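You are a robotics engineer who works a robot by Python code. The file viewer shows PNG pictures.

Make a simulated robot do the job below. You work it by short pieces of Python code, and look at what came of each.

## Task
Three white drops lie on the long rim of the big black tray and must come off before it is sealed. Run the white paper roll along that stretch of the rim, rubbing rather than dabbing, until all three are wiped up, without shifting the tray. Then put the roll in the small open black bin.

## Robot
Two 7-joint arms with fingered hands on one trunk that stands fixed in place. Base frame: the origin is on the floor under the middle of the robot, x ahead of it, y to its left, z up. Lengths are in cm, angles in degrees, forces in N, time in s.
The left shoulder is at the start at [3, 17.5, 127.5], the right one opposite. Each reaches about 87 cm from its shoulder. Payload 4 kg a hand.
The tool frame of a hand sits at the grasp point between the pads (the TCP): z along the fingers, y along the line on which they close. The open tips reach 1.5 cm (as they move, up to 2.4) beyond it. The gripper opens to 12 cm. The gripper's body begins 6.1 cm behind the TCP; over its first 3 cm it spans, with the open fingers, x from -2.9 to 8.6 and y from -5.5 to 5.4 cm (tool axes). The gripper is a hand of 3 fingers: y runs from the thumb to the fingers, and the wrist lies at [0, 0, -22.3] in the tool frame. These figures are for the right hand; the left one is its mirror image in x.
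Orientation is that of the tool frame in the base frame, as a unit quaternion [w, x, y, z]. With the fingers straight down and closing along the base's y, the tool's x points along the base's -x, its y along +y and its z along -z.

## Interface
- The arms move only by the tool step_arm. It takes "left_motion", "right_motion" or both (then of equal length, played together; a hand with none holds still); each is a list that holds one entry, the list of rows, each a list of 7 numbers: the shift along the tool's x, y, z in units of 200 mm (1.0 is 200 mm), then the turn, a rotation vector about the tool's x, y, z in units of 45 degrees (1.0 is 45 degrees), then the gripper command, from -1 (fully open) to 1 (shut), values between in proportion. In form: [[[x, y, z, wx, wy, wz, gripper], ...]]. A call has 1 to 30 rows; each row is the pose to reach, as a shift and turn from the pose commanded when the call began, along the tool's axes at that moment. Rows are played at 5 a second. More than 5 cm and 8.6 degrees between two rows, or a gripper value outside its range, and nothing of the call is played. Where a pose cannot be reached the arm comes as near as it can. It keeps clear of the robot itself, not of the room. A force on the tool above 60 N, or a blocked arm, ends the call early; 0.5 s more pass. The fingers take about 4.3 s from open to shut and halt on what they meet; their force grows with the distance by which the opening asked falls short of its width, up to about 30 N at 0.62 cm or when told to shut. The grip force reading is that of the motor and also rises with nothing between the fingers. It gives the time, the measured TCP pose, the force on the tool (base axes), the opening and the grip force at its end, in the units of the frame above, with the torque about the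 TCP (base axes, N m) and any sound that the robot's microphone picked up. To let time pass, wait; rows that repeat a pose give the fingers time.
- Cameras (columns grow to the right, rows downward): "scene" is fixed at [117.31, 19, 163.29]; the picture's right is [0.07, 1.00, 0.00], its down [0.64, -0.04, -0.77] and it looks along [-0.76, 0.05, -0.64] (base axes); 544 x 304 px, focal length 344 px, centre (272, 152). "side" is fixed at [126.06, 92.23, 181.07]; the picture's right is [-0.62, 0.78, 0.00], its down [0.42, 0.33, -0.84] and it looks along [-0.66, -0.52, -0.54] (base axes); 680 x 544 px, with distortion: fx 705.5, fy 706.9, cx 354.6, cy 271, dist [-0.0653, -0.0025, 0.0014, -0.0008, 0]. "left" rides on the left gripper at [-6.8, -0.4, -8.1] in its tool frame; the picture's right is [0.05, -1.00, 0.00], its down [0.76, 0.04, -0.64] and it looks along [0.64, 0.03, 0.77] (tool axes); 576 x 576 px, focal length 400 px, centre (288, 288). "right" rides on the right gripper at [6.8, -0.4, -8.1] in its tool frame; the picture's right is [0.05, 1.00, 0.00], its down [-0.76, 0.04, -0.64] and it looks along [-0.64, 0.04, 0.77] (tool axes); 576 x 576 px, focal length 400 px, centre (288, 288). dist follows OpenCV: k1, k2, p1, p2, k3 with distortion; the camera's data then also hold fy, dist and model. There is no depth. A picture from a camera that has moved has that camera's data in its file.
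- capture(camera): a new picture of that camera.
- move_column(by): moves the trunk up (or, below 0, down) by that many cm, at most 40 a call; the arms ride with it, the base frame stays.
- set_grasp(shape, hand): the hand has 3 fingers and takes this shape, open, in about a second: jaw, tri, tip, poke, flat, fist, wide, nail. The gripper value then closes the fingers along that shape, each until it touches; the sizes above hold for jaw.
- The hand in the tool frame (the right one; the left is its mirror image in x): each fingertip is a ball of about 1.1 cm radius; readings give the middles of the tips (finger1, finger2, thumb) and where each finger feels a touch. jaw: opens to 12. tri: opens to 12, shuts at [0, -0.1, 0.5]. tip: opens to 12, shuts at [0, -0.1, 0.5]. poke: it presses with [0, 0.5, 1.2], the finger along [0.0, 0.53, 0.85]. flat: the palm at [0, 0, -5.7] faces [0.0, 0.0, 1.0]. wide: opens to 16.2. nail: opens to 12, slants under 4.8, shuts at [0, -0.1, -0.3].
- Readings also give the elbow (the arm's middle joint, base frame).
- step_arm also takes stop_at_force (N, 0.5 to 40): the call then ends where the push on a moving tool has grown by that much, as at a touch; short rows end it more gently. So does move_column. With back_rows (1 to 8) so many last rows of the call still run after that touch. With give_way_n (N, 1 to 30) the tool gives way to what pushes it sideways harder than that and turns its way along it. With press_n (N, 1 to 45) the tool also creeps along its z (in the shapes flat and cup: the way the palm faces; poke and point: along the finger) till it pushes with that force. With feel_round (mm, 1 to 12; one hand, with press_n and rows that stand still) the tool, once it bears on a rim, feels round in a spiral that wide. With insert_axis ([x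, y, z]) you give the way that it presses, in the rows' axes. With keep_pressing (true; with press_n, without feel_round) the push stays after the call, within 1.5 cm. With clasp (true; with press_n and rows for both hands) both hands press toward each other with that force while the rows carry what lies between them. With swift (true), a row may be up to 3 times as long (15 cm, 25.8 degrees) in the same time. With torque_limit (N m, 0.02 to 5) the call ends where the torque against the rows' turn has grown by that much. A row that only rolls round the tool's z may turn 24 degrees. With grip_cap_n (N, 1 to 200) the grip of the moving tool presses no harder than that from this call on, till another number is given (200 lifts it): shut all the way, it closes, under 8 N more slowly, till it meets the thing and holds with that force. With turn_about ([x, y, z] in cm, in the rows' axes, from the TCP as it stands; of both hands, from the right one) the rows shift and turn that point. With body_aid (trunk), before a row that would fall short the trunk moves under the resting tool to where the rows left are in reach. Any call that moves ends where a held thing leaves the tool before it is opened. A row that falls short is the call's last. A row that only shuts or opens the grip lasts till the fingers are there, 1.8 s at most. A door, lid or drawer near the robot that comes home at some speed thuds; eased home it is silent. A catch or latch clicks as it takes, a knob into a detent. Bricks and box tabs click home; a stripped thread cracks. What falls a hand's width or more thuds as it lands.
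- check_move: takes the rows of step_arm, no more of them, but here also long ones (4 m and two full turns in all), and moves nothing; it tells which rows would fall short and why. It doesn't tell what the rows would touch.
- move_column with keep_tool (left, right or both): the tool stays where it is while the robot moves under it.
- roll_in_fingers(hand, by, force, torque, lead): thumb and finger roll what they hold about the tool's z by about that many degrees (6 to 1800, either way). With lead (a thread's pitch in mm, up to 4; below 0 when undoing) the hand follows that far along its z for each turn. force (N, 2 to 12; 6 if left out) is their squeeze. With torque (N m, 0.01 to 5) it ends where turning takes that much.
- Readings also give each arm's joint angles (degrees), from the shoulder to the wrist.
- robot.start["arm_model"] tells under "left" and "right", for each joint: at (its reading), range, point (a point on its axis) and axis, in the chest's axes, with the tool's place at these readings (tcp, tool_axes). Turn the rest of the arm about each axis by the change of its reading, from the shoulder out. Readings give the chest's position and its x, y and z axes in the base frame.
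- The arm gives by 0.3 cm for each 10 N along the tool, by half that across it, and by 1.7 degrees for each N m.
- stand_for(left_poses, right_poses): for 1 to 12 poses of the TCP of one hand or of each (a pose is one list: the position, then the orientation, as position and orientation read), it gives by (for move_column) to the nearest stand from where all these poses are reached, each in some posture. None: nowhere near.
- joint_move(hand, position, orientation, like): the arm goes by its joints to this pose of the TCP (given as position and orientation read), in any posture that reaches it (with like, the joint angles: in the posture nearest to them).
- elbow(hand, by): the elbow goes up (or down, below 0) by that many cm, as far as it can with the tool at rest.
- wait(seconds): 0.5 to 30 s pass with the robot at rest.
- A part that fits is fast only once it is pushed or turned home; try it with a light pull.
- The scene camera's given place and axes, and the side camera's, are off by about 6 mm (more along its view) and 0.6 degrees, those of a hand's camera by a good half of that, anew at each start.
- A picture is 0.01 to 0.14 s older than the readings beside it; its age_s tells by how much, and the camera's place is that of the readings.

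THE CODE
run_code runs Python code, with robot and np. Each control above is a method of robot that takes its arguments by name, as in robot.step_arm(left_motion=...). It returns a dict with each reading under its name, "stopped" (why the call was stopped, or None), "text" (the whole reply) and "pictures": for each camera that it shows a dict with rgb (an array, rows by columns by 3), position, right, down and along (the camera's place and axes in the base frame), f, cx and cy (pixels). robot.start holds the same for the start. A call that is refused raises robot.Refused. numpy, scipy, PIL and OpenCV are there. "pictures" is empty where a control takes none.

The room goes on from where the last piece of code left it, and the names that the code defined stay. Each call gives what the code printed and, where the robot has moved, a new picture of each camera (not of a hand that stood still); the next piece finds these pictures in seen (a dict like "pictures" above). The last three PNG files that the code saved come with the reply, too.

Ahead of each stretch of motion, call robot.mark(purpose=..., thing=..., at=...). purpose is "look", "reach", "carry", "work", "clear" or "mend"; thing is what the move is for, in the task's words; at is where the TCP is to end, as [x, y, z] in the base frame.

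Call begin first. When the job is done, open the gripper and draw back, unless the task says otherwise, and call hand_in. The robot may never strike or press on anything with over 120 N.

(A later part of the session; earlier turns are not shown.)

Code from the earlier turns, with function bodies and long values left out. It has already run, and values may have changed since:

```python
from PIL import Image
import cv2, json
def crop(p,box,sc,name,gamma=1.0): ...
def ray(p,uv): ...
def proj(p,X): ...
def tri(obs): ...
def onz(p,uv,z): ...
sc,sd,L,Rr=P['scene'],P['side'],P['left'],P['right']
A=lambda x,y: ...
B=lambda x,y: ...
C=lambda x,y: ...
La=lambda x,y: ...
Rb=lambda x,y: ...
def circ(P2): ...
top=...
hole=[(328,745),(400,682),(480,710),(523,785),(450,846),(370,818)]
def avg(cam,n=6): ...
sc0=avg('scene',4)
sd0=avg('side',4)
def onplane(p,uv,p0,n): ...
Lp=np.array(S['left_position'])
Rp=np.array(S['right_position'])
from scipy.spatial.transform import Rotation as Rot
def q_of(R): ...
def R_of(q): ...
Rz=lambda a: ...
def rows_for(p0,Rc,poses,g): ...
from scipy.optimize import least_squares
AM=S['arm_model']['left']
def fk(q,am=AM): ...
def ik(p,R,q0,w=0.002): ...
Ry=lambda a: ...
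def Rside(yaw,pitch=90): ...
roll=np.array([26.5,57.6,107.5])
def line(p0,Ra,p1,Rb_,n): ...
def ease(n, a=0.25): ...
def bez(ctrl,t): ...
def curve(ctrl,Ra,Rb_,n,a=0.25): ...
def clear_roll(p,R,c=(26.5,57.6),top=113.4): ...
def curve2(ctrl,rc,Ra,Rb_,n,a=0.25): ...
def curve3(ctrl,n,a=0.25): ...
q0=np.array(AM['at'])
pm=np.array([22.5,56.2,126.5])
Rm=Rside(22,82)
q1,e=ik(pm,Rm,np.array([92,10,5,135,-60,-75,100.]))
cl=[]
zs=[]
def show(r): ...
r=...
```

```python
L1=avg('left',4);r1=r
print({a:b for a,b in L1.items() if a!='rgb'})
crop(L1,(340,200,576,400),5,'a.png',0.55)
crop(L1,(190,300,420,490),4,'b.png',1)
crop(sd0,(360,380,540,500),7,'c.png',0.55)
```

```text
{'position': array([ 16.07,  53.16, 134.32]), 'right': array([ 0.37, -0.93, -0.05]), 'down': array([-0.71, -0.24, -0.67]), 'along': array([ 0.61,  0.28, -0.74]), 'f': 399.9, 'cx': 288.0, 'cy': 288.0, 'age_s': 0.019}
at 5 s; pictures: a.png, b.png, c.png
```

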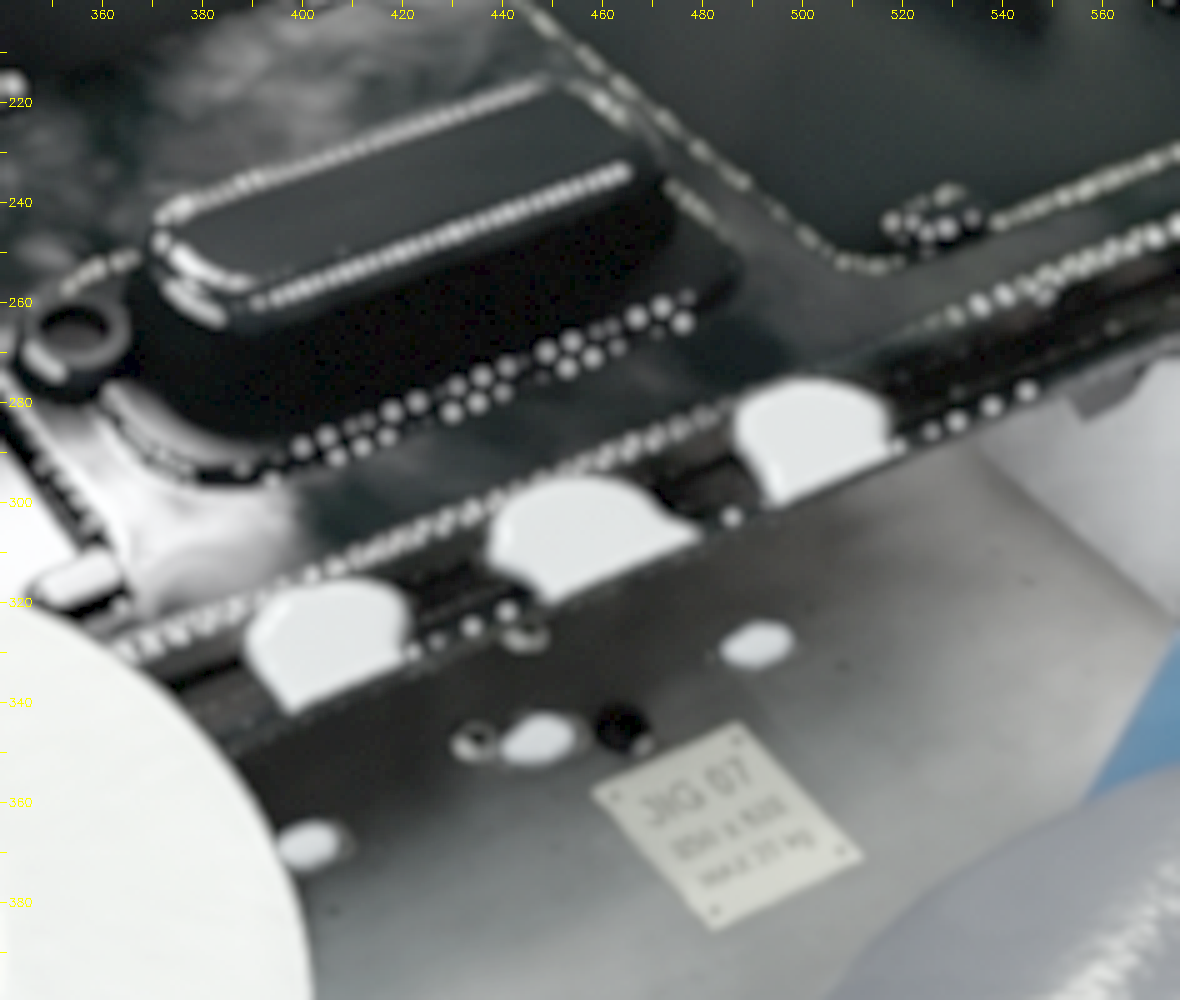

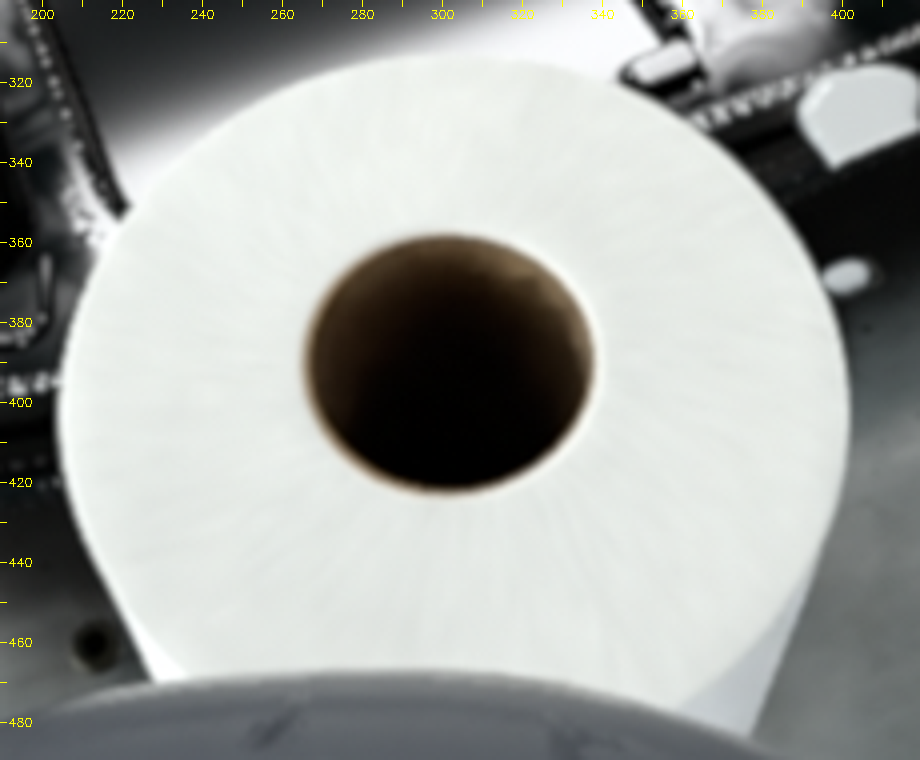

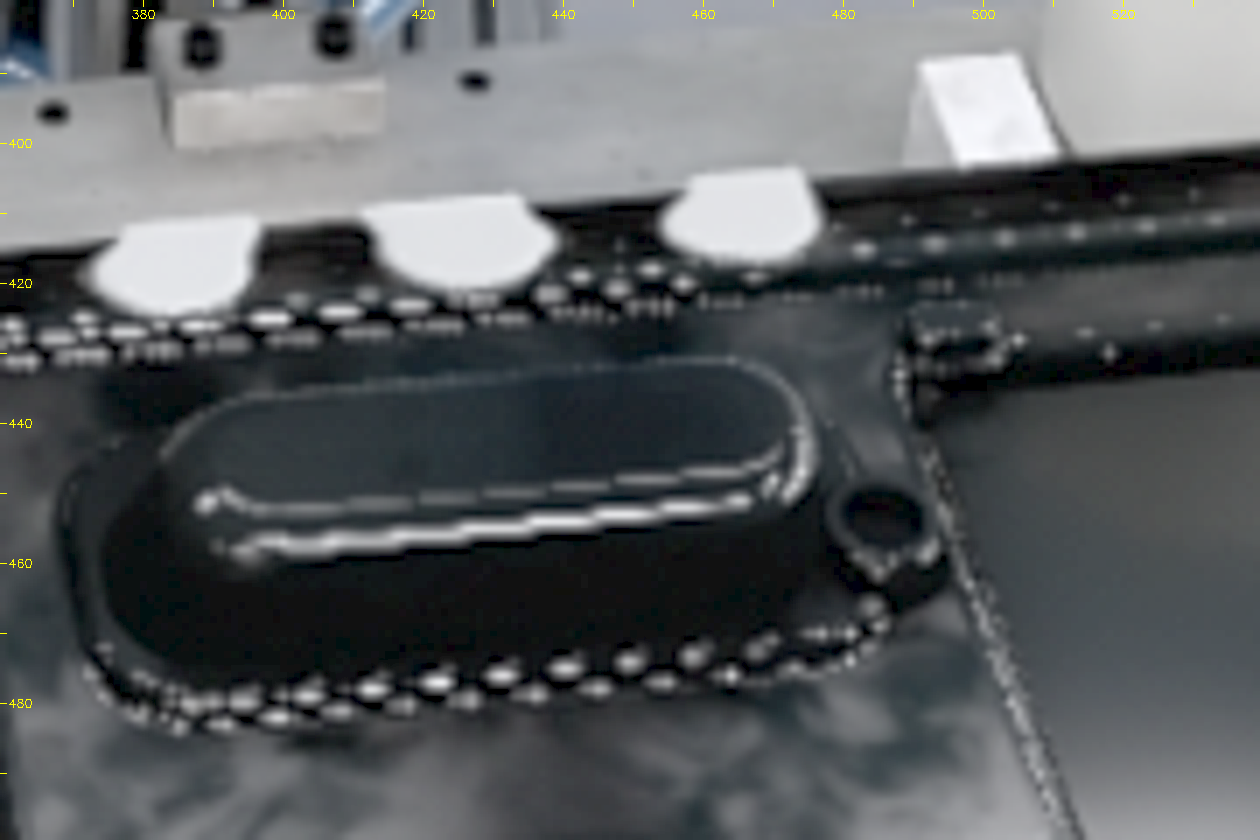

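```python
Ha=lambda x,y:(340+x/5,200+y/5)
Hb=lambda x,y:(190+x/4,300+y/4)
Sc=lambda x,y:(360+x/7,380+y/7)
Ac=lambda x,y:(290+x/8,120+y/8)
Sb=lambda x,y:(420+x/8,105+y/8)
Sr=lambda x,y:(200+x/9,95+y/9)
Ar=lambda x,y:(125+x/10,10+y/10)
hole1=[(305,362),(350,268),(448,233),(550,270),(595,362),(550,455),(448,494),(348,456)]
top1=[(58,410),(125,210),(250,100),(450,54),(625,90),(700,135),(820,280),(850,410),(790,600)]
c,rr,_=circ([onz(L1,Hb(*p),113.2) for p in hole1]);print(c,rr,circ([onz(L1,Hb(*p),113.2) for p in top1]))
h1=proj(L1,[*c,113.2])[0]
c,rr,_=circ([onz(L,La(*p),113.2) for p in hole]);h0=proj(L,[*c,113.2])[0]
cams={'sc':sc,'sd':sd,'L':L,'L1':L1,'R':Rr};grp={'sc':0,'sd':1,'L':2,'L1':2,'R':3}
O={
'rolltop':{'sc':A(878,117),'sd':B(868,170),'L':h0,'L1':h1},
'd1a':{'sd':Sc(125,223),'L1':Ha(893,449),'sc':Ac(388,570)},
'd1b':{'sd':Sc(261,214),'L1':Ha(773,507),'sc':Ac(447,503)},
'd2a':{'sd':Sc(356,205),'L1':Ha(705,536),'sc':Ac(477,472)},
'd2b':{'sd':Sc(520,193),'L1':Ha(543,604),'sc':Ac(541,403)},
'd3a':{'sd':Sc(690,175),'L1':Ha(405,655),'sc':Ac(600,348)},
'd3b':{'sd':Sc(800,167),'L1':Ha(292,714),'sc':Ac(642,303)},
'ring':{'sd':Sc(882,514),'L1':Ha(76,331)},
'lab1':{'sc':Ac(345,487),'L1':Ha(712,931)},
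'lab2':{'sc':Ac(279,552),'L1':Ha(866,857)},
'hole1':{'sc':A(566,548),'sd':B(110,584)},
'hole2':{'sc':A(657,468),'sd':B(351,566)},
'bolt1':{'sc':A(604,499),'sd':B(195,546)},
'bolt2':{'sc':A(632,475),'sd':B(271,540)},
'blk1a':{'sc':A(580,612),'sd':C(853,370)},
'blk1b':{'sc':A(555,636),'sd':C(791,375)},
'blk2a':{'sc':A(838,372),'sd':B(662,550),'L':La(618,135)},
'blk2b':{'sc':A(820,386),'sd':B(605,555),'L':La(670,48)},
# bin: outer edges' intersections
'binA':{'sc':A(356,514),'sd':C(663,91),'R':Rb(706,318)},
'binB':{'sc':A(517,610),'sd':C(678,277)},
'binC':{'sc':A(220,898),'sd':C(105,323),'R':Rb(297,874)},
'binD':{'sc':A(53,754),'sd':C(142,131),'R':Rb(76,718)},
'jl1':{'sc':(382.3,19.2),'sd':Sb(671,678)},
'jl2':{'sc':(384.3,29.2),'sd':Sb(705,801)},
'jl3':{'sc':(333.3,19.3),'sd':Sb(195,502)},
'jr1':{'sc':Ar(708,597),'sd':Sr(502,711)},
'jr2':{'sc':Ar(766,690),'sd':Sr(547,828)},
'jr3':{'sc':Ar(186,590),'sd':Sr(160,553)},
}
def adj(p,x):
    M=np.array([p['right'],p['down'],p['along']]).T
    M2=M@Rot.from_rotvec(np.radians(x[3:])).as_matrix();q=dict(p)
    q['position']=p['position']+M@x[:3];q['right'],q['down'],q['along']=M2.T;return q
sig=np.array([[.45,.45,.7,.4,.4,.4]]*2+[[.25,.25,.35,.25,.25,.25]]*2)
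names=list(O)
X0=np.array([tri([(cams[c],uv) for c,uv in O[n].items()])[0] for n in names])
def res(v):
    cx=v[:24].reshape(4,6);X=dict(zip(names,v[24:].reshape(-1,3)))
    cc={k:adj(p,cx[grp[k]]) for k,p in cams.items()}
    out=[(cx/sig).ravel()]
    for n in names:
        for c,uv in O[n].items(): out.append((proj(cc[c],X[n])[0]-uv)/(0.5 if c in('sc','sd') else 0.9))
    for gp in (['d1a','d1b','d2a','d2b','d3a','d3b'],['lab1','lab2','hole1','hole2'],['blk1a','blk1b','blk2a','blk2b'],['binA','binB','binC','binD']):
        z=np.array([X[n][2] for n in gp]);out.append((z-z.mean())/0.03)
    for i in '123': out.append(((X['jl'+i]-Lp)-(X['jr'+i]-Rp))/0.12)
    for s,pp in (('l',Lp),('r',Rp)):
        out.append([((X['j%s1'%s][1]+X['j%s3'%s][1])/2-pp[1])/0.25,(X['j%s1'%s][0]-pp[0]-2.8)/0.25])
    return np.concatenate(out)
sol=least_squares(res,np.r_[np.zeros(24),X0.ravel()],loss='soft_l1')
cx=sol.x[:24].reshape(4,6);X=dict(zip(names,sol.x[24:].reshape(-1,3)))
print(cx,np.sqrt((sol.fun**2).mean()),abs(sol.fun).max())
for n in names: print(n,X[n])
cc={k:adj(p,cx[grp[k]]) for k,p in cams.items()}
zt=X['rolltop'][2]
print(circ([onz(cc['L1'],Hb(*p),zt) for p in top1])[:2],circ([onz(cc['L'],La(*p),zt) for p in top])[:2])
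```

```text
[26.29 57.53] 2.071055397133067 (array([26.22, 57.55]), np.float64(5.6306809213099), array([-0.03,  0.02,  0.06, -0.04, -0.02, -0.03,  0.03,  0.05, -0.03]))
[[ 0.13 -0.    1.02 -0.14  0.05  0.08]
 [-0.4  -0.07 -0.07  0.03  0.05 -0.07]
 [ 0.17  0.03  0.13  0.04  0.09  0.05]
 [-0.1  -0.01  1.21 -0.07 -0.   -0.08]] 0.5809718290236698 3.4535992117251366
rolltop [ 26.46  57.39 113.03]
d1a [55.25 40.75 96.84]
d1b [52.76 43.21 96.83]
d2a [51.16 44.72 96.83]
d2b [48.18 47.72 96.82]
d3a [45.35 50.62 96.84]
d3b [43.2  52.64 96.83]
ring [52.52 60.09 97.48]
lab1 [45.15 42.18 90.07]
lab2 [48.38 38.96 90.08]
hole1 [47.14 32.51 90.07]
hole2 [39.07 40.72 90.07]
bolt1 [44.55 35.5  92.27]
bolt2 [41.97 38.02 92.2 ]
blk1a [58.65 31.56 96.31]
blk1b [60.55 29.68 96.31]
blk2a [35.68 54.64 96.31]
blk2b [37.5  52.82 96.31]
binA [ 55.41  17.72 102.83]
binB [ 64.04  26.78 102.82]
binC [ 80.94  10.6  102.83]
binD [ 72.14   1.56 102.83]
jl1 [ 37.43  50.26 134.58]
jl2 [ 37.33  51.23 132.25]
jl3 [ 36.18  38.95 134.49]
jr1 [ 47.59   7.4  128.45]
jr2 [ 47.5    8.34 126.15]
jr3 [ 46.33  -3.92 128.36]
(array([26.4 , 57.41]), np.float64(5.645193574871596)) (array([26.48, 57.33]), np.float64(5.540915718065922))
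at 5 s; pictures: none, as the robot has not moved
```

```python
E=np.array([X[n] for n in ('d1a','d1b','d2a','d2b','d3a','d3b')]);E0=E.mean(0);zr=E0[2]
us=np.linalg.svd(E-E0)[2][0];us[2]=0;us/=np.linalg.norm(us);us*=np.sign(us[0]);un=np.array([-us[1],us[0],0]);yawr=np.degrees(np.arctan2(un[1],un[0]))
print(E0,us,un,yawr)
def rim(s,n,z): return np.array([*(E0+s*us+n*un)[:2],z])
def sn(p): return np.array([(p-E0)@us,(p-E0)@un,p[2]])
def ortho(p,rgb,z,srange=(-22,24),nrange=(-8,16),k=24):
    s=np.arange(srange[0],srange[1],1/k);n=np.arange(nrange[1],nrange[0],-1/k)
    Sg,Ng=np.meshgrid(s,n);W=E0+Sg[...,None]*us+Ng[...,None]*un;W[...,2]=z
    uv=proj(p,W.reshape(-1,3)).reshape(*Sg.shape,2).astype(np.float32)
    a=cv2.remap(rgb,uv[...,0]-.5,uv[...,1]-.5,cv2.INTER_CUBIC);a=((a/255.)**0.55*255).astype(np.uint8)
    for t in range(srange[0],srange[1],2):
        x=int((t-srange[0])*k);cv2.line(a,(x,0),(x,8),(255,255,0),1);cv2.putText(a,str(t),(x-8,20),0,0.4,(255,255,0),1)
    for t in range(nrange[0],nrange[1],2):
        y=int((nrange[1]-t)*k);cv2.line(a,(0,y),(8,y),(255,255,0),1);cv2.putText(a,str(t),(10,y+4),0,0.4,(255,255,0),1)
    return a
Image.fromarray(np.vstack([ortho(cc['L1'],L1['rgb'],zr),ortho(cc['sd'],sd0['rgb'],zr)])).save('a.png')
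for n in ('blk1a','blk1b','blk2a','blk2b','binA','binB','binC','binD','rolltop','ring'):print(n,sn(X[n]))
roll=np.array([26.42,57.42,107.8])
Rs=Rside(25);g=roll-1.4*Rs[:,2]
path=curve3([[*pm,22,82],[19.3,54.6,118,23,90],[17.5,53.3,107.8,25,90],[*g,25,90]],16)
q=np.array(r1['left_joint angles'])
for p,R in path:
    q,e=ik(p,R,q);print(p,round(clear_roll(p,R,roll[:2],113.1),1),q.round(0))
tail=[(g+[0,0,10],Rs),(np.array([41,54,117]),Rside(45)),(np.array([57,38,114.5]),Rside(45)),(np.array([62,28,124]),Rside(10)),(np.array([67,15,124]),Rside(-30)),(np.array([67,15,108]),Rside(-30))]
print(robot.check_move(left_motion=[rows_for(pm,Rm,path+tail,-1)])['text'])
```

```text
[49.32 46.61 96.83] [ 0.71 -0.7  -0.  ] [0.7  0.71 0.  ] 45.23476754984596
blk1a [17.23 -4.11 96.31]
blk1b [19.9  -4.11 96.31]
blk2a [-15.33  -3.9   96.31]
blk2b [-12.76  -3.91  96.31]
binA [ 24.67 -16.23 102.83]
binB [ 24.42  -3.71 102.82]
binC [ 47.81  -3.3  102.83]
binD [ 47.92 -15.91 102.83]
rolltop [-23.82  -8.44 113.03]
ring [-7.22 11.83 97.48]
[ 22.4   56.15 126.23] 11.6 [ 80.   3. -12. 137. -73. -77. 110.]
[ 22.11  56.   125.43] 10.9 [ 81.   5. -13. 137. -73. -79. 108.]
[ 21.64  55.76 124.07] 9.9 [ 82.   8. -13. 138. -72. -83. 105.]
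[ 21.05  55.45 122.16] 8.5 [ 83.  13. -13. 138. -72. -87. 100.]
[ 20.49  55.13 119.99] 7.1 [ 84.  18. -13. 138. -72. -91.  96.]
[ 20.06  54.87 117.87] 6.2 [ 85.  23. -13. 137. -71. -94.  92.]
[ 19.81  54.68 115.85] 5.7 [ 86.  28. -12. 136. -71. -97.  89.]
[ 19.76  54.59 113.96] 5.5 [ 86.  32. -12. 135. -71. -99.  86.]
[ 19.93  54.61 112.25] 5.3 [  86.   36.  -11.  134.  -70. -100.   84.]
[ 20.35  54.74 110.76] 5.1 [  86.   39.  -10.  132.  -69. -101.   83.]
[ 21.06  55.02 109.53] 4.5 [  86.   42.   -9.  130.  -67. -101.   82.]
[ 22.08  55.45 108.59] 3.8 [  85.   43.   -8.  129.  -65. -100.   82.]
[ 23.24  55.96 108.06] 2.9 [ 84.  44.  -7. 127. -63. -99.  82.]
[ 24.24  56.41 107.85] 2.2 [ 83.  44.  -6. 126. -62. -98.  82.]
[ 24.92  56.72 107.8 ] 1.7 [ 82.  45.  -6. 126. -61. -97.  83.]
[ 25.15  56.83 107.8 ] 1.5 [ 82.  45.  -6. 125. -60. -97.  83.]
every row is in reach
left fingertips at the last pose, as now bent (base frame): [[70.7, 23.4, 109.5], [70.7, 23.4, 106.5], [61.4, 7.7, 108.0]]
at 5 s; pictures: scene, side, a.png
```

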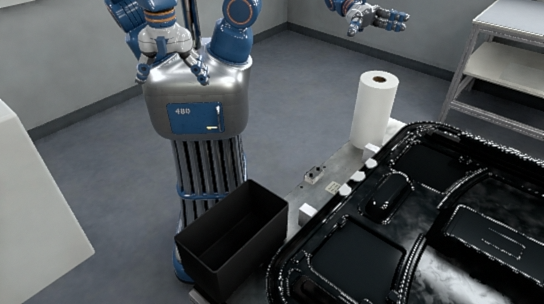

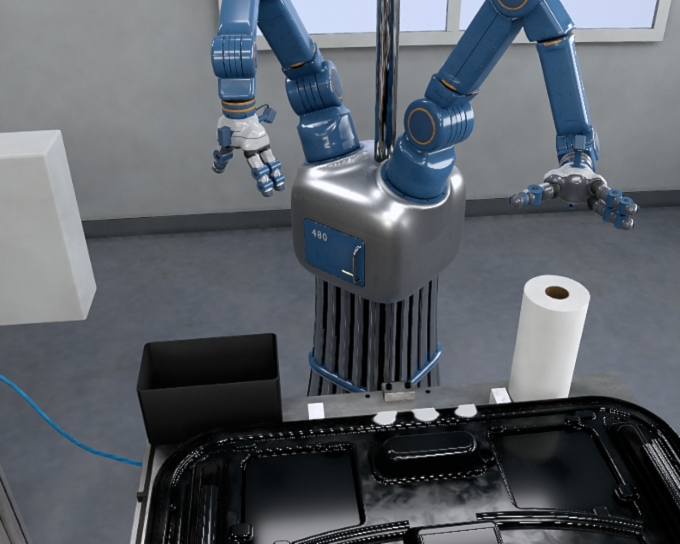

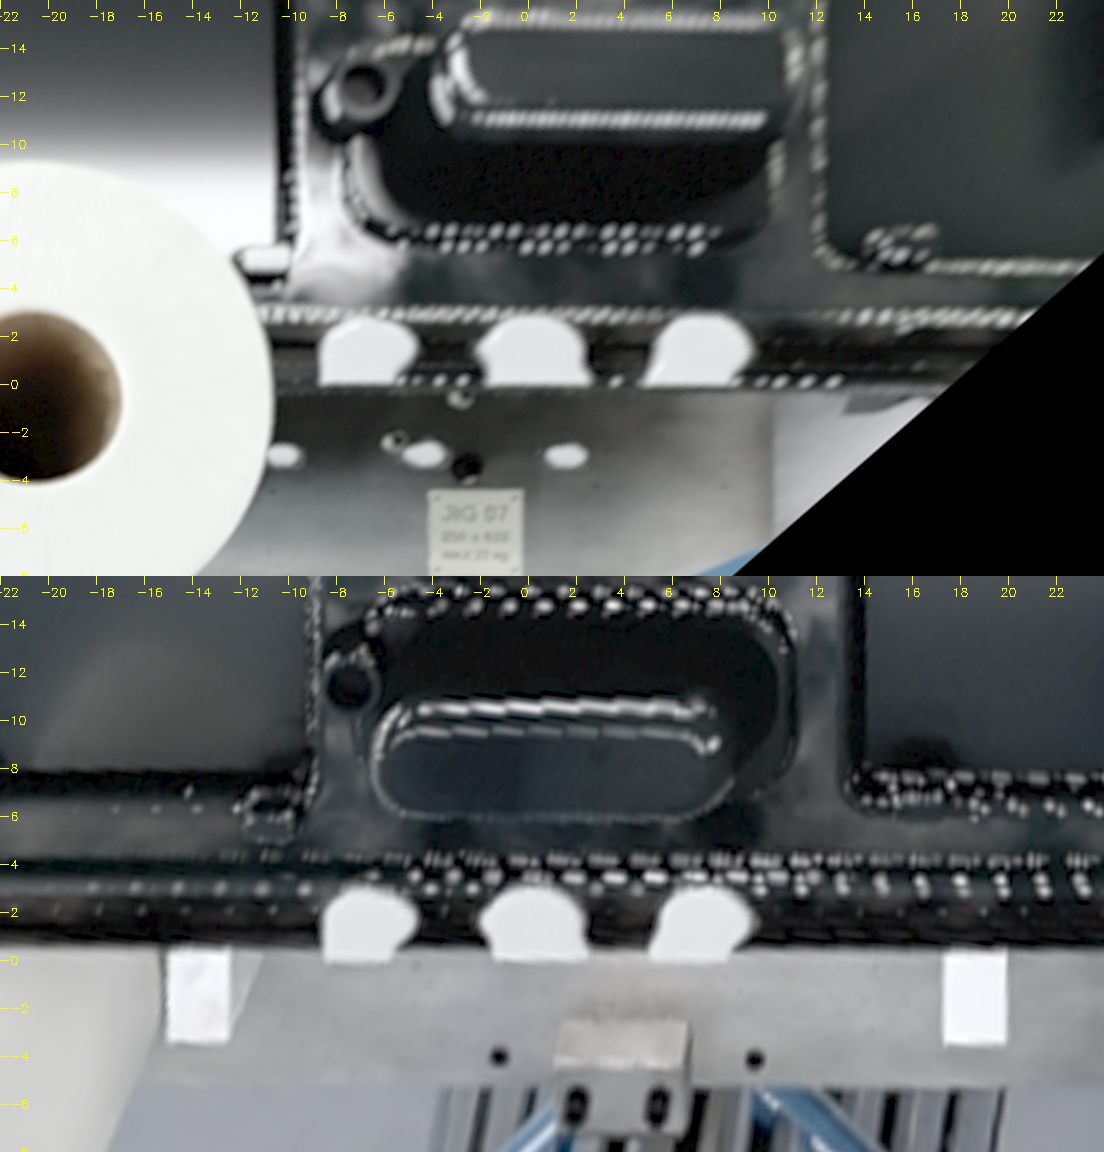

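```python
cmd=[pm.copy(),Rm.copy()]
def go(path,g,**kw):
    r=robot.step_arm(left_motion=[rows_for(cmd[0],cmd[1],path,g)],**kw)
    if r['stopped'] is None and 'press_n' not in kw: cmd[:]=[np.array(path[-1][0],float),path[-1][1]]
    else: cmd[:]=[np.array(r['left_position']),R_of(r['left_orientation'])]
    return r
robot.mark(purpose='reach',thing='white paper roll',at=g.round(1).tolist())
gs=[-1]*10+list(np.linspace(-1,-0.75,6))
r=go(path,gs);show(r)
if r['stopped'] is None and np.linalg.norm(np.array(r['left_position'])-g)<0.5:
    r=go([(g,Rs)]*2,1,grip_cap_n=25);show(r)
```

```text
t: 8.7
left_position: [25.2, 56.72, 107.76]
left_orientation: [0.691, -0.153, 0.69, 0.152]
left_ft_force: [-0.9, 0.3, 0.8]
left_ft_torque: [0.01, -0.02, -0.01]
left_finger_gap: 14.22
left_grasp_force: 0.0
left_shape: wide
left_fingertips: [[-1.54, 8.11, -0.24], [1.43, 8.23, -0.25], [0.03, -8.29, -0.35]]
left_joint angles: [81.1, 44.3, -6.4, 125.2, -60.3, -97.1, 83.2]
left_elbow: [6.64, 48.93, 138.93]
left joints allow a turn about the tool's z of: [270.0, -90.0] 
stopped: None
t: 11.2
left_position: [25.22, 56.71, 107.75]
left_orientation: [0.692, -0.151, 0.69, 0.151]
left_ft_force: [0.5, 0.1, -0.5]
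left_mean force: [0.2, 0.12, -0.06]
left_ft_torque: [0.04, 0.01, -0.01]
left_finger_gap: 9.99
left_grasp_force: 24.9
left_shape: wide
left_fingertips: [[-1.47, 5.84, 0.61], [1.52, 5.82, 0.7], [0.04, -5.7, 0.53]]
left_touch: [[-1.48, 4.97, 0.68], [1.51, 5.0, 0.75], [-0.03, -4.74, 0.45]]
left_joint angles: [81.1, 44.4, -6.4, 125.2, -60.4, -97.2, 83.2]
left_elbow: [6.64, 48.93, 138.93]
left joints allow a turn about the tool's z of: [270.0, -90.0] 
stopped: None
at 11 s; pictures: scene, left, side
```

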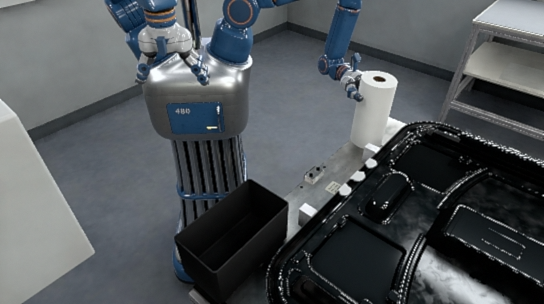

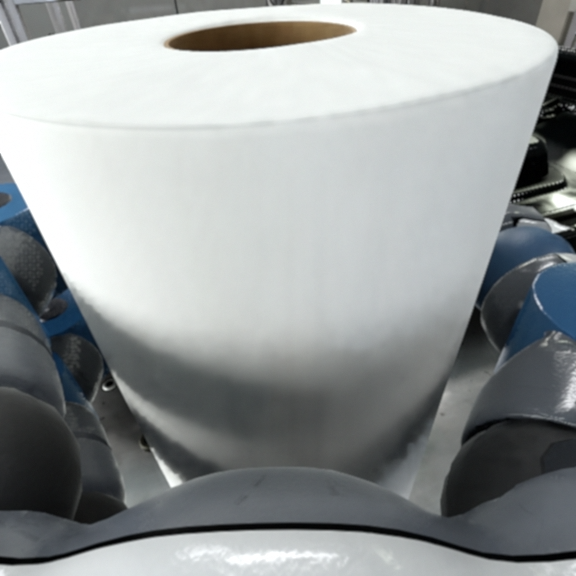

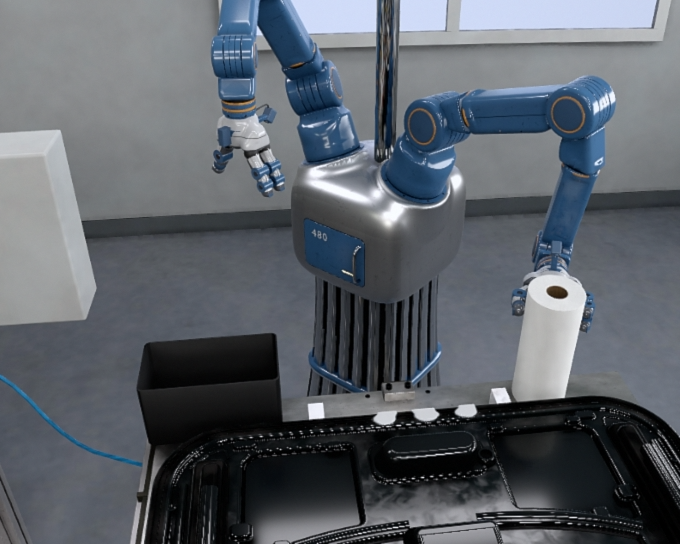

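```python
r2=r;L2=seen['left'];sd2=avg('side',3);sc2=avg('scene',3)
crop(sd2,(480,250,620,420),6,'a.png',1)
crop(sd0,(480,250,620,420),6,'b.png',1)
crop(sc2,(320,50,420,160),9,'c.png',1)
def holec(p,guess,w=16):
    u,v=[int(round(x)) for x in guess];a=p['rgb'][v-w:v+w,u-w:u+w].astype(float)
    m=(a[...,2]<140).astype(np.uint8)
    n,lab,st,ce=cv2.connectedComponentsWithStats(m)
    i=1+np.argmin(np.linalg.norm(ce[1:]-w,axis=1));mk=cv2.dilate((lab==i).astype(np.uint8),np.ones((3,3)))>0
    wt=np.clip((215-a[...,2])/(215-70),0,1)*mk;yy,xx=np.mgrid[:2*w,:2*w]
    return np.array([u-w+(wt*xx).sum()/wt.sum()+.5,v-w+(wt*yy).sum()/wt.sum()+.5])
def rolltop(psc,psd,guess):
    a=holec(psc,proj(cc['sc'],guess)[0]);b=holec(psd,proj(cc['sd'],guess)[0],22)
    return tri([(cc['sc'],a),(cc['sd'],b)]),a,b
print(rolltop(sc0,sd0,X['rolltop']),rolltop(sc2,sd2,X['rolltop']))
```

```text
((array([ 26.33,  57.45, 112.92]), [0.02, 0.02]), array([379.56,  79.48]), array([557.18, 292.76])) ((array([ 26.22,  57.42, 112.94]), [0.0, 0.0]), array([379.37,  79.18]), array([557.33, 292.39]))
at 11 s; pictures: a.png, b.png, c.png
```

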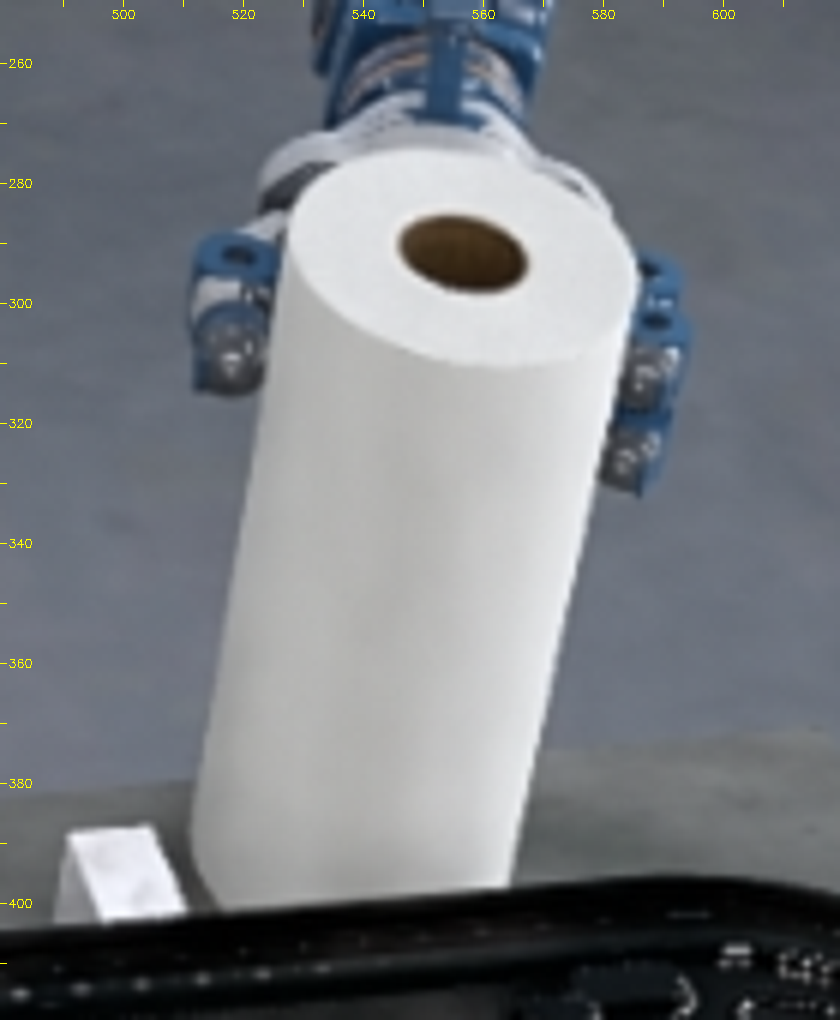

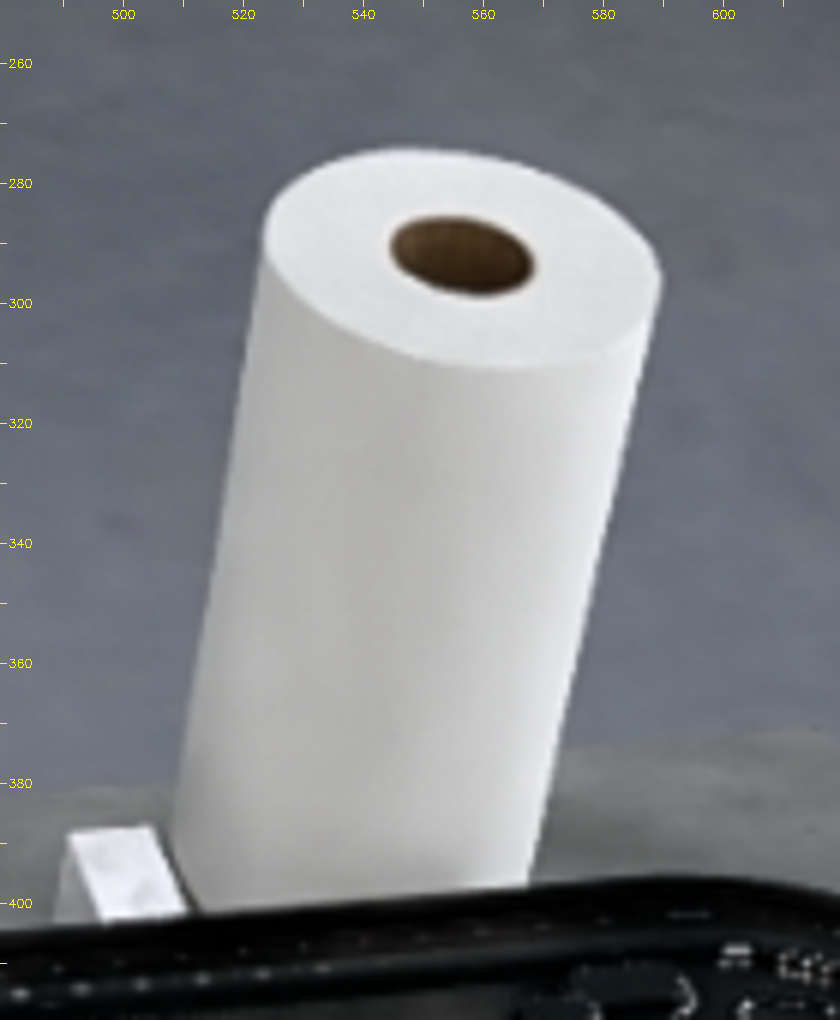

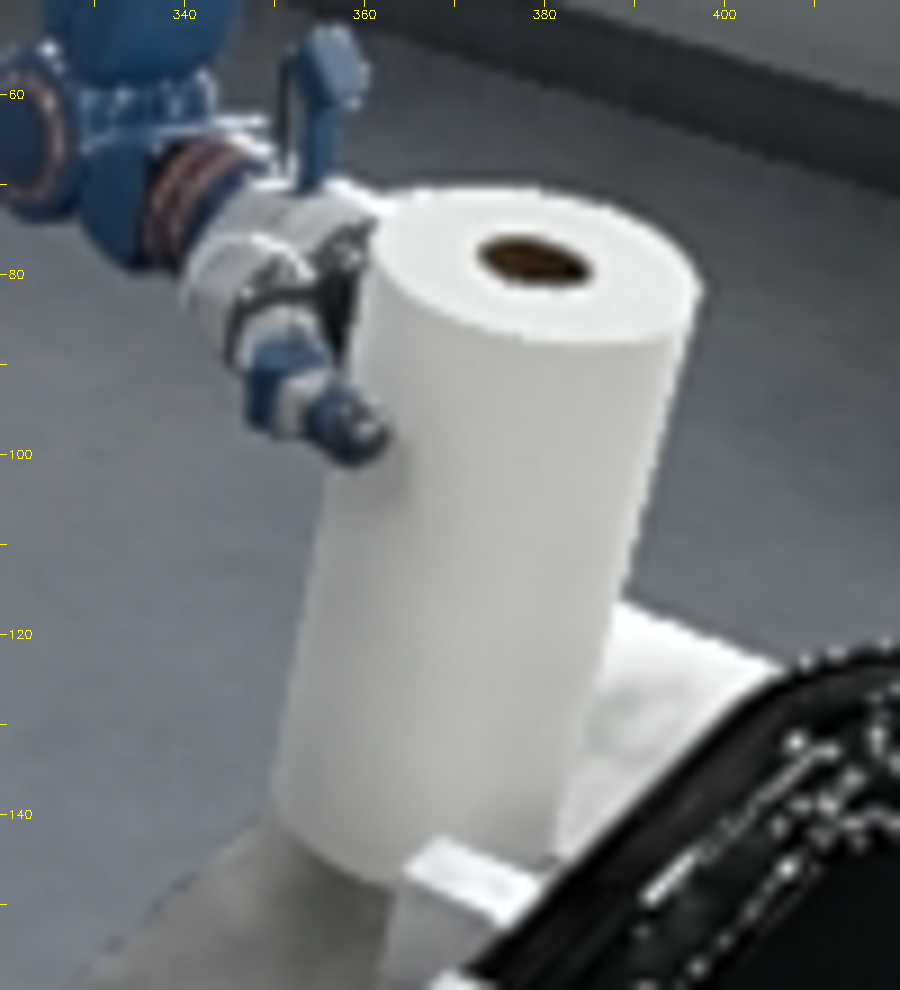

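```python
off=np.array([0,0.1,1.3])   # roll axis in the tool frame
Rw=Rside(yawr)
def tcp_for(p,R): return np.array(p)-R@off
w0=tcp_for(rim(-11.5,1.2,115.6),Rw)
p0=cmd[0]
path=curve3([[*p0,25,90],[*(p0+[0,0,8]),25,90],[*(p0+[0,0,13]),25,90],[*(p0+[1,0,14]),28,90],[*(w0+[0,0,4.5]),yawr,90],[*w0,yawr,90]],18)
for p,R in path: print(sn(p+R@off)-[0,0,17.75])
ck=robot.check_move(left_motion=[rows_for(cmd[0],cmd[1],path,1)]);print(ck['text'])
if 'every row' in ck['text']:
    robot.mark(purpose='carry',thing='white paper roll to the rim of the black tray',at=w0.round(1).tolist())
    r=go(path,1);show(r)
```

```text
[-24.    -8.51  90.38]
[-24.    -8.51  91.33]
[-23.99  -8.5   92.83]
[-23.97  -8.48  94.76]
[-23.87  -8.4   96.92]
[-23.63  -8.2   98.71]
[-23.19  -7.83 100.14]
[-22.47  -7.26 101.2 ]
[-21.45  -6.45 101.9 ]
[-20.11  -5.4  102.25]
[-18.48  -4.13 102.26]
[-16.65  -2.72 101.93]
[-14.77  -1.28 101.28]
[-13.07   0.02 100.32]
[-12.06   0.78  99.36]
[-11.62   1.11  98.56]
[-11.51   1.19  98.03]
[-11.5    1.2   97.85]
every row is in reach
left fingertips at the last pose, as now bent (base frame): [[37.5, 59.1, 117.1], [37.5, 59.1, 114.1], [45.5, 51.0, 115.6]]
t: 15.3
left_position: [41.28, 54.59, 115.64]
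left_orientation: [0.652, -0.27, 0.655, 0.269]
left_ft_force: [-0.2, 0.9, -1.4]
left_ft_torque: [0.01, 0.04, 0.03]
left_finger_gap: 8.74
left_grasp_force: 25.5
left_shape: wide
left_fingertips: [[-1.48, 5.46, 0.49], [1.52, 5.29, 0.54], [0.04, -5.29, 0.4]]
left_touch: [[-1.48, 4.54, 0.65], [1.55, 4.62, 0.53], [0.02, -4.49, 0.19]]
left_joint angles: [56.0, 35.3, 10.1, 131.2, -5.8, -89.3, 71.0]
left_elbow: [15.98, 42.8, 144.82]
left joints allow a turn about the tool's z of: [350.0, -200.0] 
stopped: None
at 15 s; pictures: scene, left, side
```

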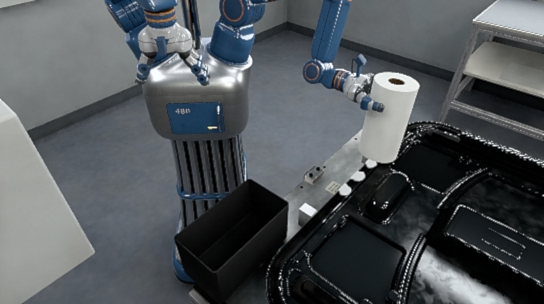

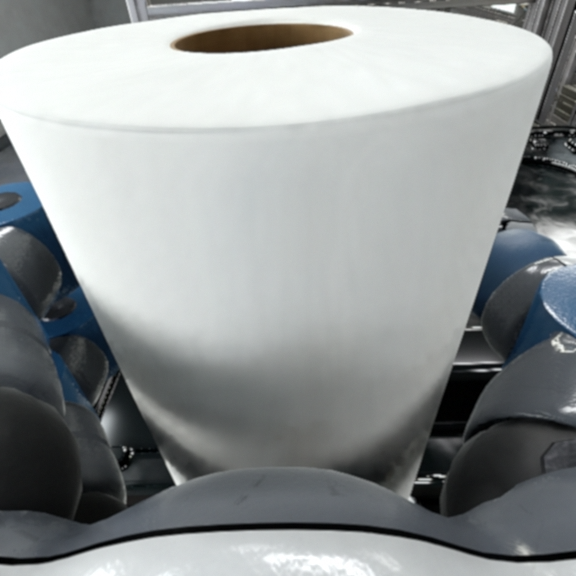

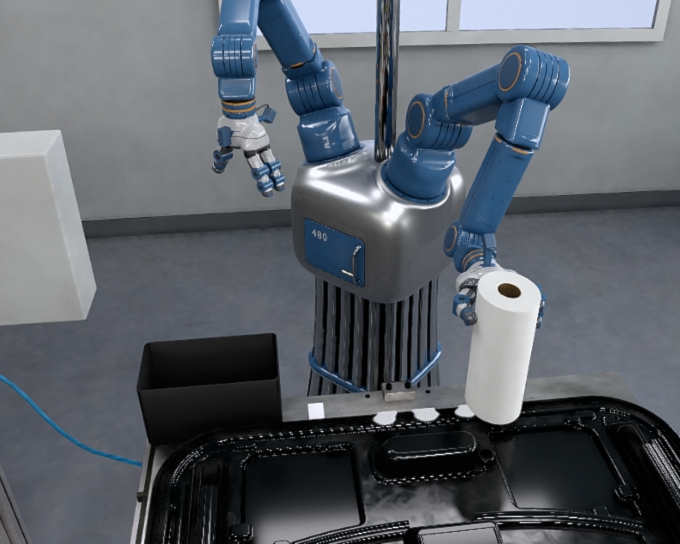

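```python
r3=r;sd3=avg('side',3);sc3=avg('scene',3)
pt=np.array(r['left_position']);Rt=R_of(r['left_orientation'])
tp=rolltop(sc3,sd3,pt+Rt@[-5.2,0.1,1.3]);print(tp,Rt.T@(tp[0][0]-pt),sn(tp[0][0]))
def overlay(p,rgb,box,k,name,polys,gamma=0.7):
    crop(rgb,box,k,name,gamma);a=np.array(Image.open(name))
    for W,col in polys:
        uv=(proj(p,W)-box[:2])*k
        cv2.polylines(a,[uv.round().astype(np.int32)],True,col,1,cv2.LINE_AA)
    Image.fromarray(a).save(name)
th=np.linspace(0,2*np.pi,48)
def ring(pt,Rt,x,ry=4.5,rz=5.57): return pt+(np.c_[np.full(48,x),off[1]+ry*np.cos(th),off[2]+rz*np.sin(th)])@Rt.T
pl=[(ring(pt,Rt,-5.2),(255,0,0)),(ring(pt,Rt,17.75),(255,0,0)),(np.array([rim(-20,0,96.6),rim(20,0,96.6),rim(20,3,96.6),rim(-20,3,96.6)]),(0,255,0))]
overlay(cc['sc'],sc3['rgb'],(320,60,440,200),7,'a.png',pl)
overlay(cc['sd'],sd3['rgb'],(420,255,570,445),5.5,'b.png',pl)
```

```text
((array([ 41.78,  55.34, 120.66]), [0.02, 0.02]), array([396.46,  81.7 ]), array([509.43, 290.8 ])) [-5.02  0.18  0.86] [-11.5    0.89 120.66]
at 15 s; pictures: a.png, b.png
```

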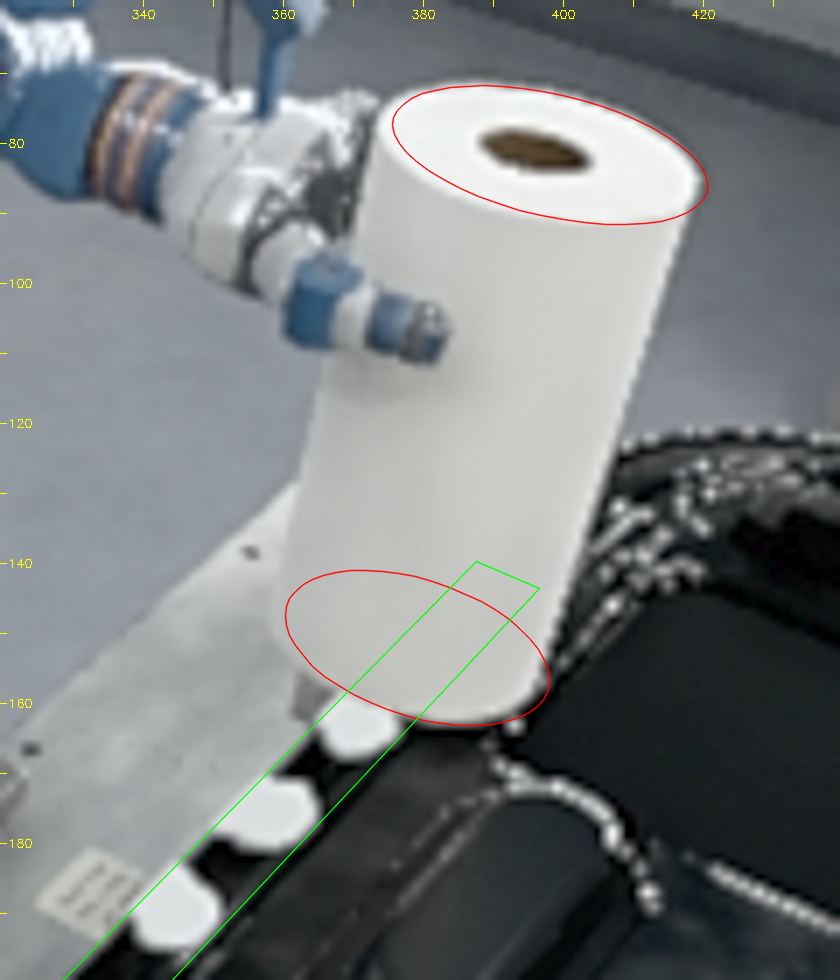

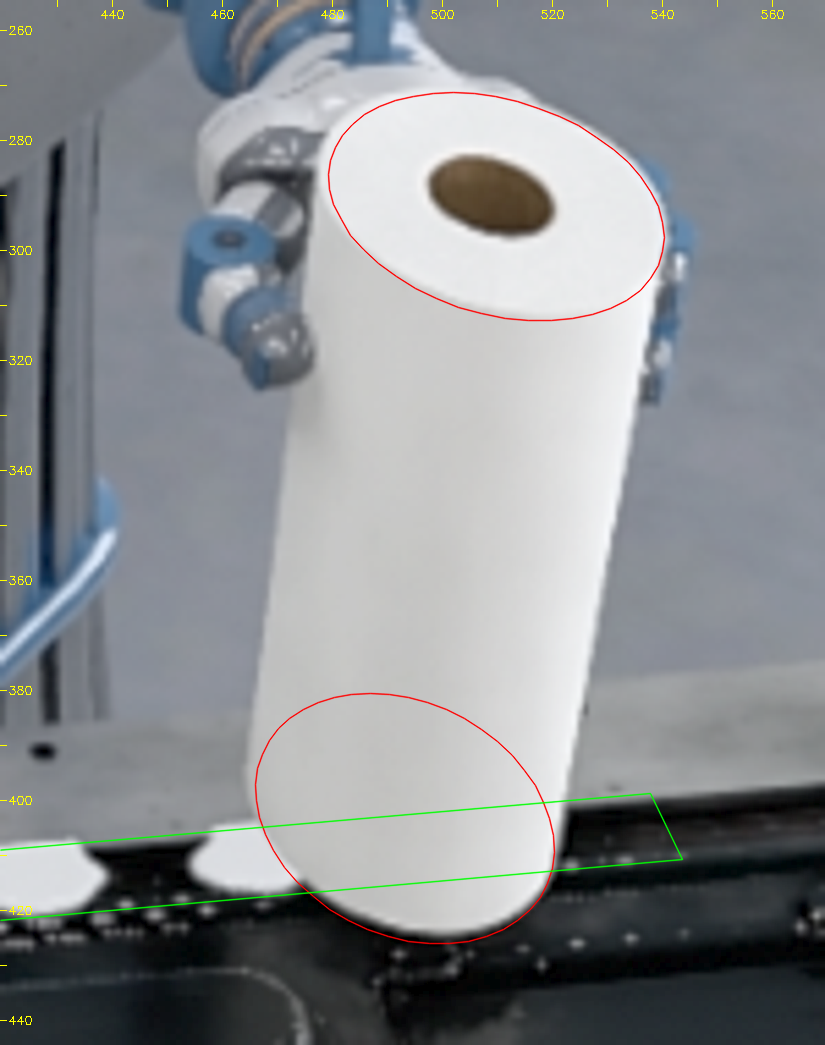

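```python
off=np.array([0,0.15,0.95])
w1=tcp_for(rim(11.5,1.2,114.3),Rw)
robot.mark(purpose='work',thing='three white drops on the rim of the black tray',at=w1.round(1).tolist())
a=cmd[0].copy();b=tcp_for(rim(-11.5,1.2,115.1),Rw)
path=[(a+(b-a)*t,Rw) for t in (0.4,0.8,1,1,1,1)]
r=go(path,1,press_n=5,insert_axis=[1,0,0]);show(r)
print(sn(np.array(r['left_position'])+R_of(r['left_orientation'])@off))
```

```text
t: 16.6
left_position: [41.28, 54.64, 114.54]
left_orientation: [0.654, -0.274, 0.652, 0.27]
left_ft_force: [-1.4, -1.8, 4.3]
left_mean force: [-0.62, -0.62, 3.11]
left_ft_torque: [-0.1, -0.09, -0.05]
left_finger_gap: 8.73
left_grasp_force: 25.2
left_shape: wide
left_fingertips: [[-1.66, 5.43, 0.45], [1.52, 5.29, 0.54], [0.04, -5.29, 0.4]]
left_touch: [[-1.66, 4.61, 0.75], [1.51, 4.61, 0.54], [-0.01, -4.48, 0.12]]
left_joint angles: [56.0, 37.7, 10.0, 129.7, -5.9, -90.6, 71.0]
left_elbow: [16.57, 43.58, 143.73]
left joints allow a turn about the tool's z of: [350.0, -200.0] 
stopped: None
[-11.51   0.99 114.54]
at 17 s; pictures: scene, left, side
```

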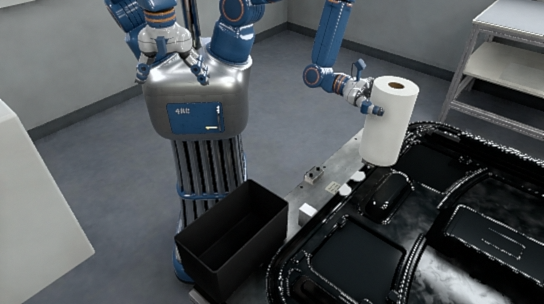

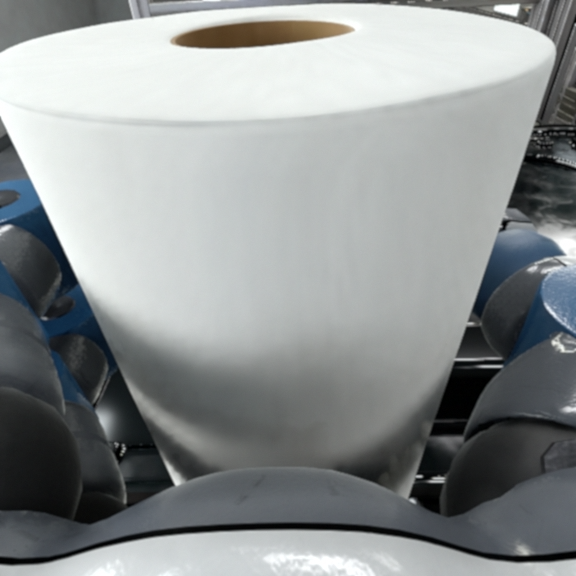

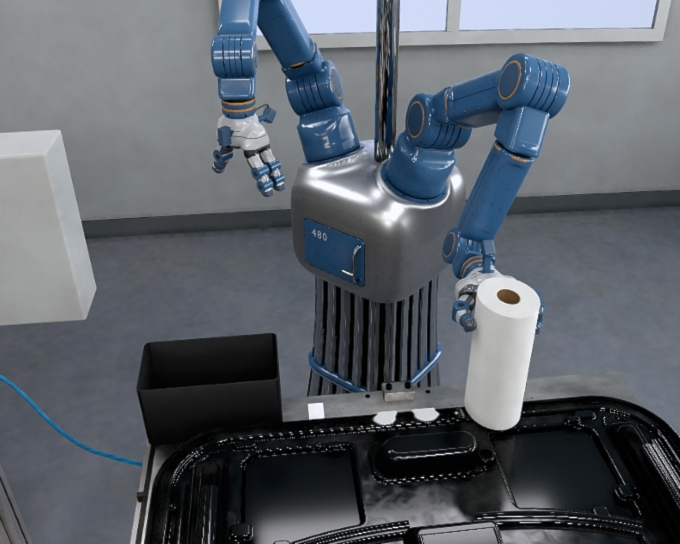

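```python
cmd[:]=[np.array([b[0],b[1],114.5]),Rw]
a=cmd[0].copy()
path=[(a+us*23*t,Rw) for t in ease(26,0.12)]
r=go(path,1,press_n=5,insert_axis=[1,0,0]);show(r)
def state(r):
    pt=np.array(r['left_position']);Rt=R_of(r['left_orientation']);f=np.array(r['left_ft_force'])
    print('axis',sn(pt+Rt@off),'foot',sn(pt+Rt@(off+[17.75,0,0])),'F s,n,z',round(f@us,1),round(f@un,1),f[2]);return pt,Rt
pt,Rt=state(r)
sd4=avg('side',3);sc4=avg('scene',3)
crop(sd4,(310,270,530,490),5,'a.png',0.7);crop(sc4,(280,90,430,240),7,'b.png',0.7)
```

```text
t: 22.3
left_position: [57.79, 38.61, 114.7]
left_orientation: [0.652, -0.273, 0.652, 0.273]
left_ft_force: [0.0, 1.4, 3.9]
left_ft_torque: [0.06, 0.01, 0.06]
left_finger_gap: 8.75
left_grasp_force: 24.8
left_shape: wide
left_fingertips: [[-1.53, 5.38, 0.46], [1.52, 5.29, 0.54], [0.04, -5.29, 0.4]]
left_touch: [[-1.44, 4.71, 0.74], [1.48, 4.69, 0.58], [0.0, -4.35, 0.11]]
left_joint angles: [31.8, 54.0, 22.5, 112.6, 18.9, -96.5, 52.9]
left_elbow: [28.54, 36.54, 138.39]
left joints allow a turn about the tool's z of: [270.0, -190.0] 
stopped: None
axis [ 11.5    1.24 114.7 ] foot [11.5   1.24 96.95] F s,n,z -1.0 1.0 3.9
at 22 s; pictures: scene, left, side, a.png, b.png
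```

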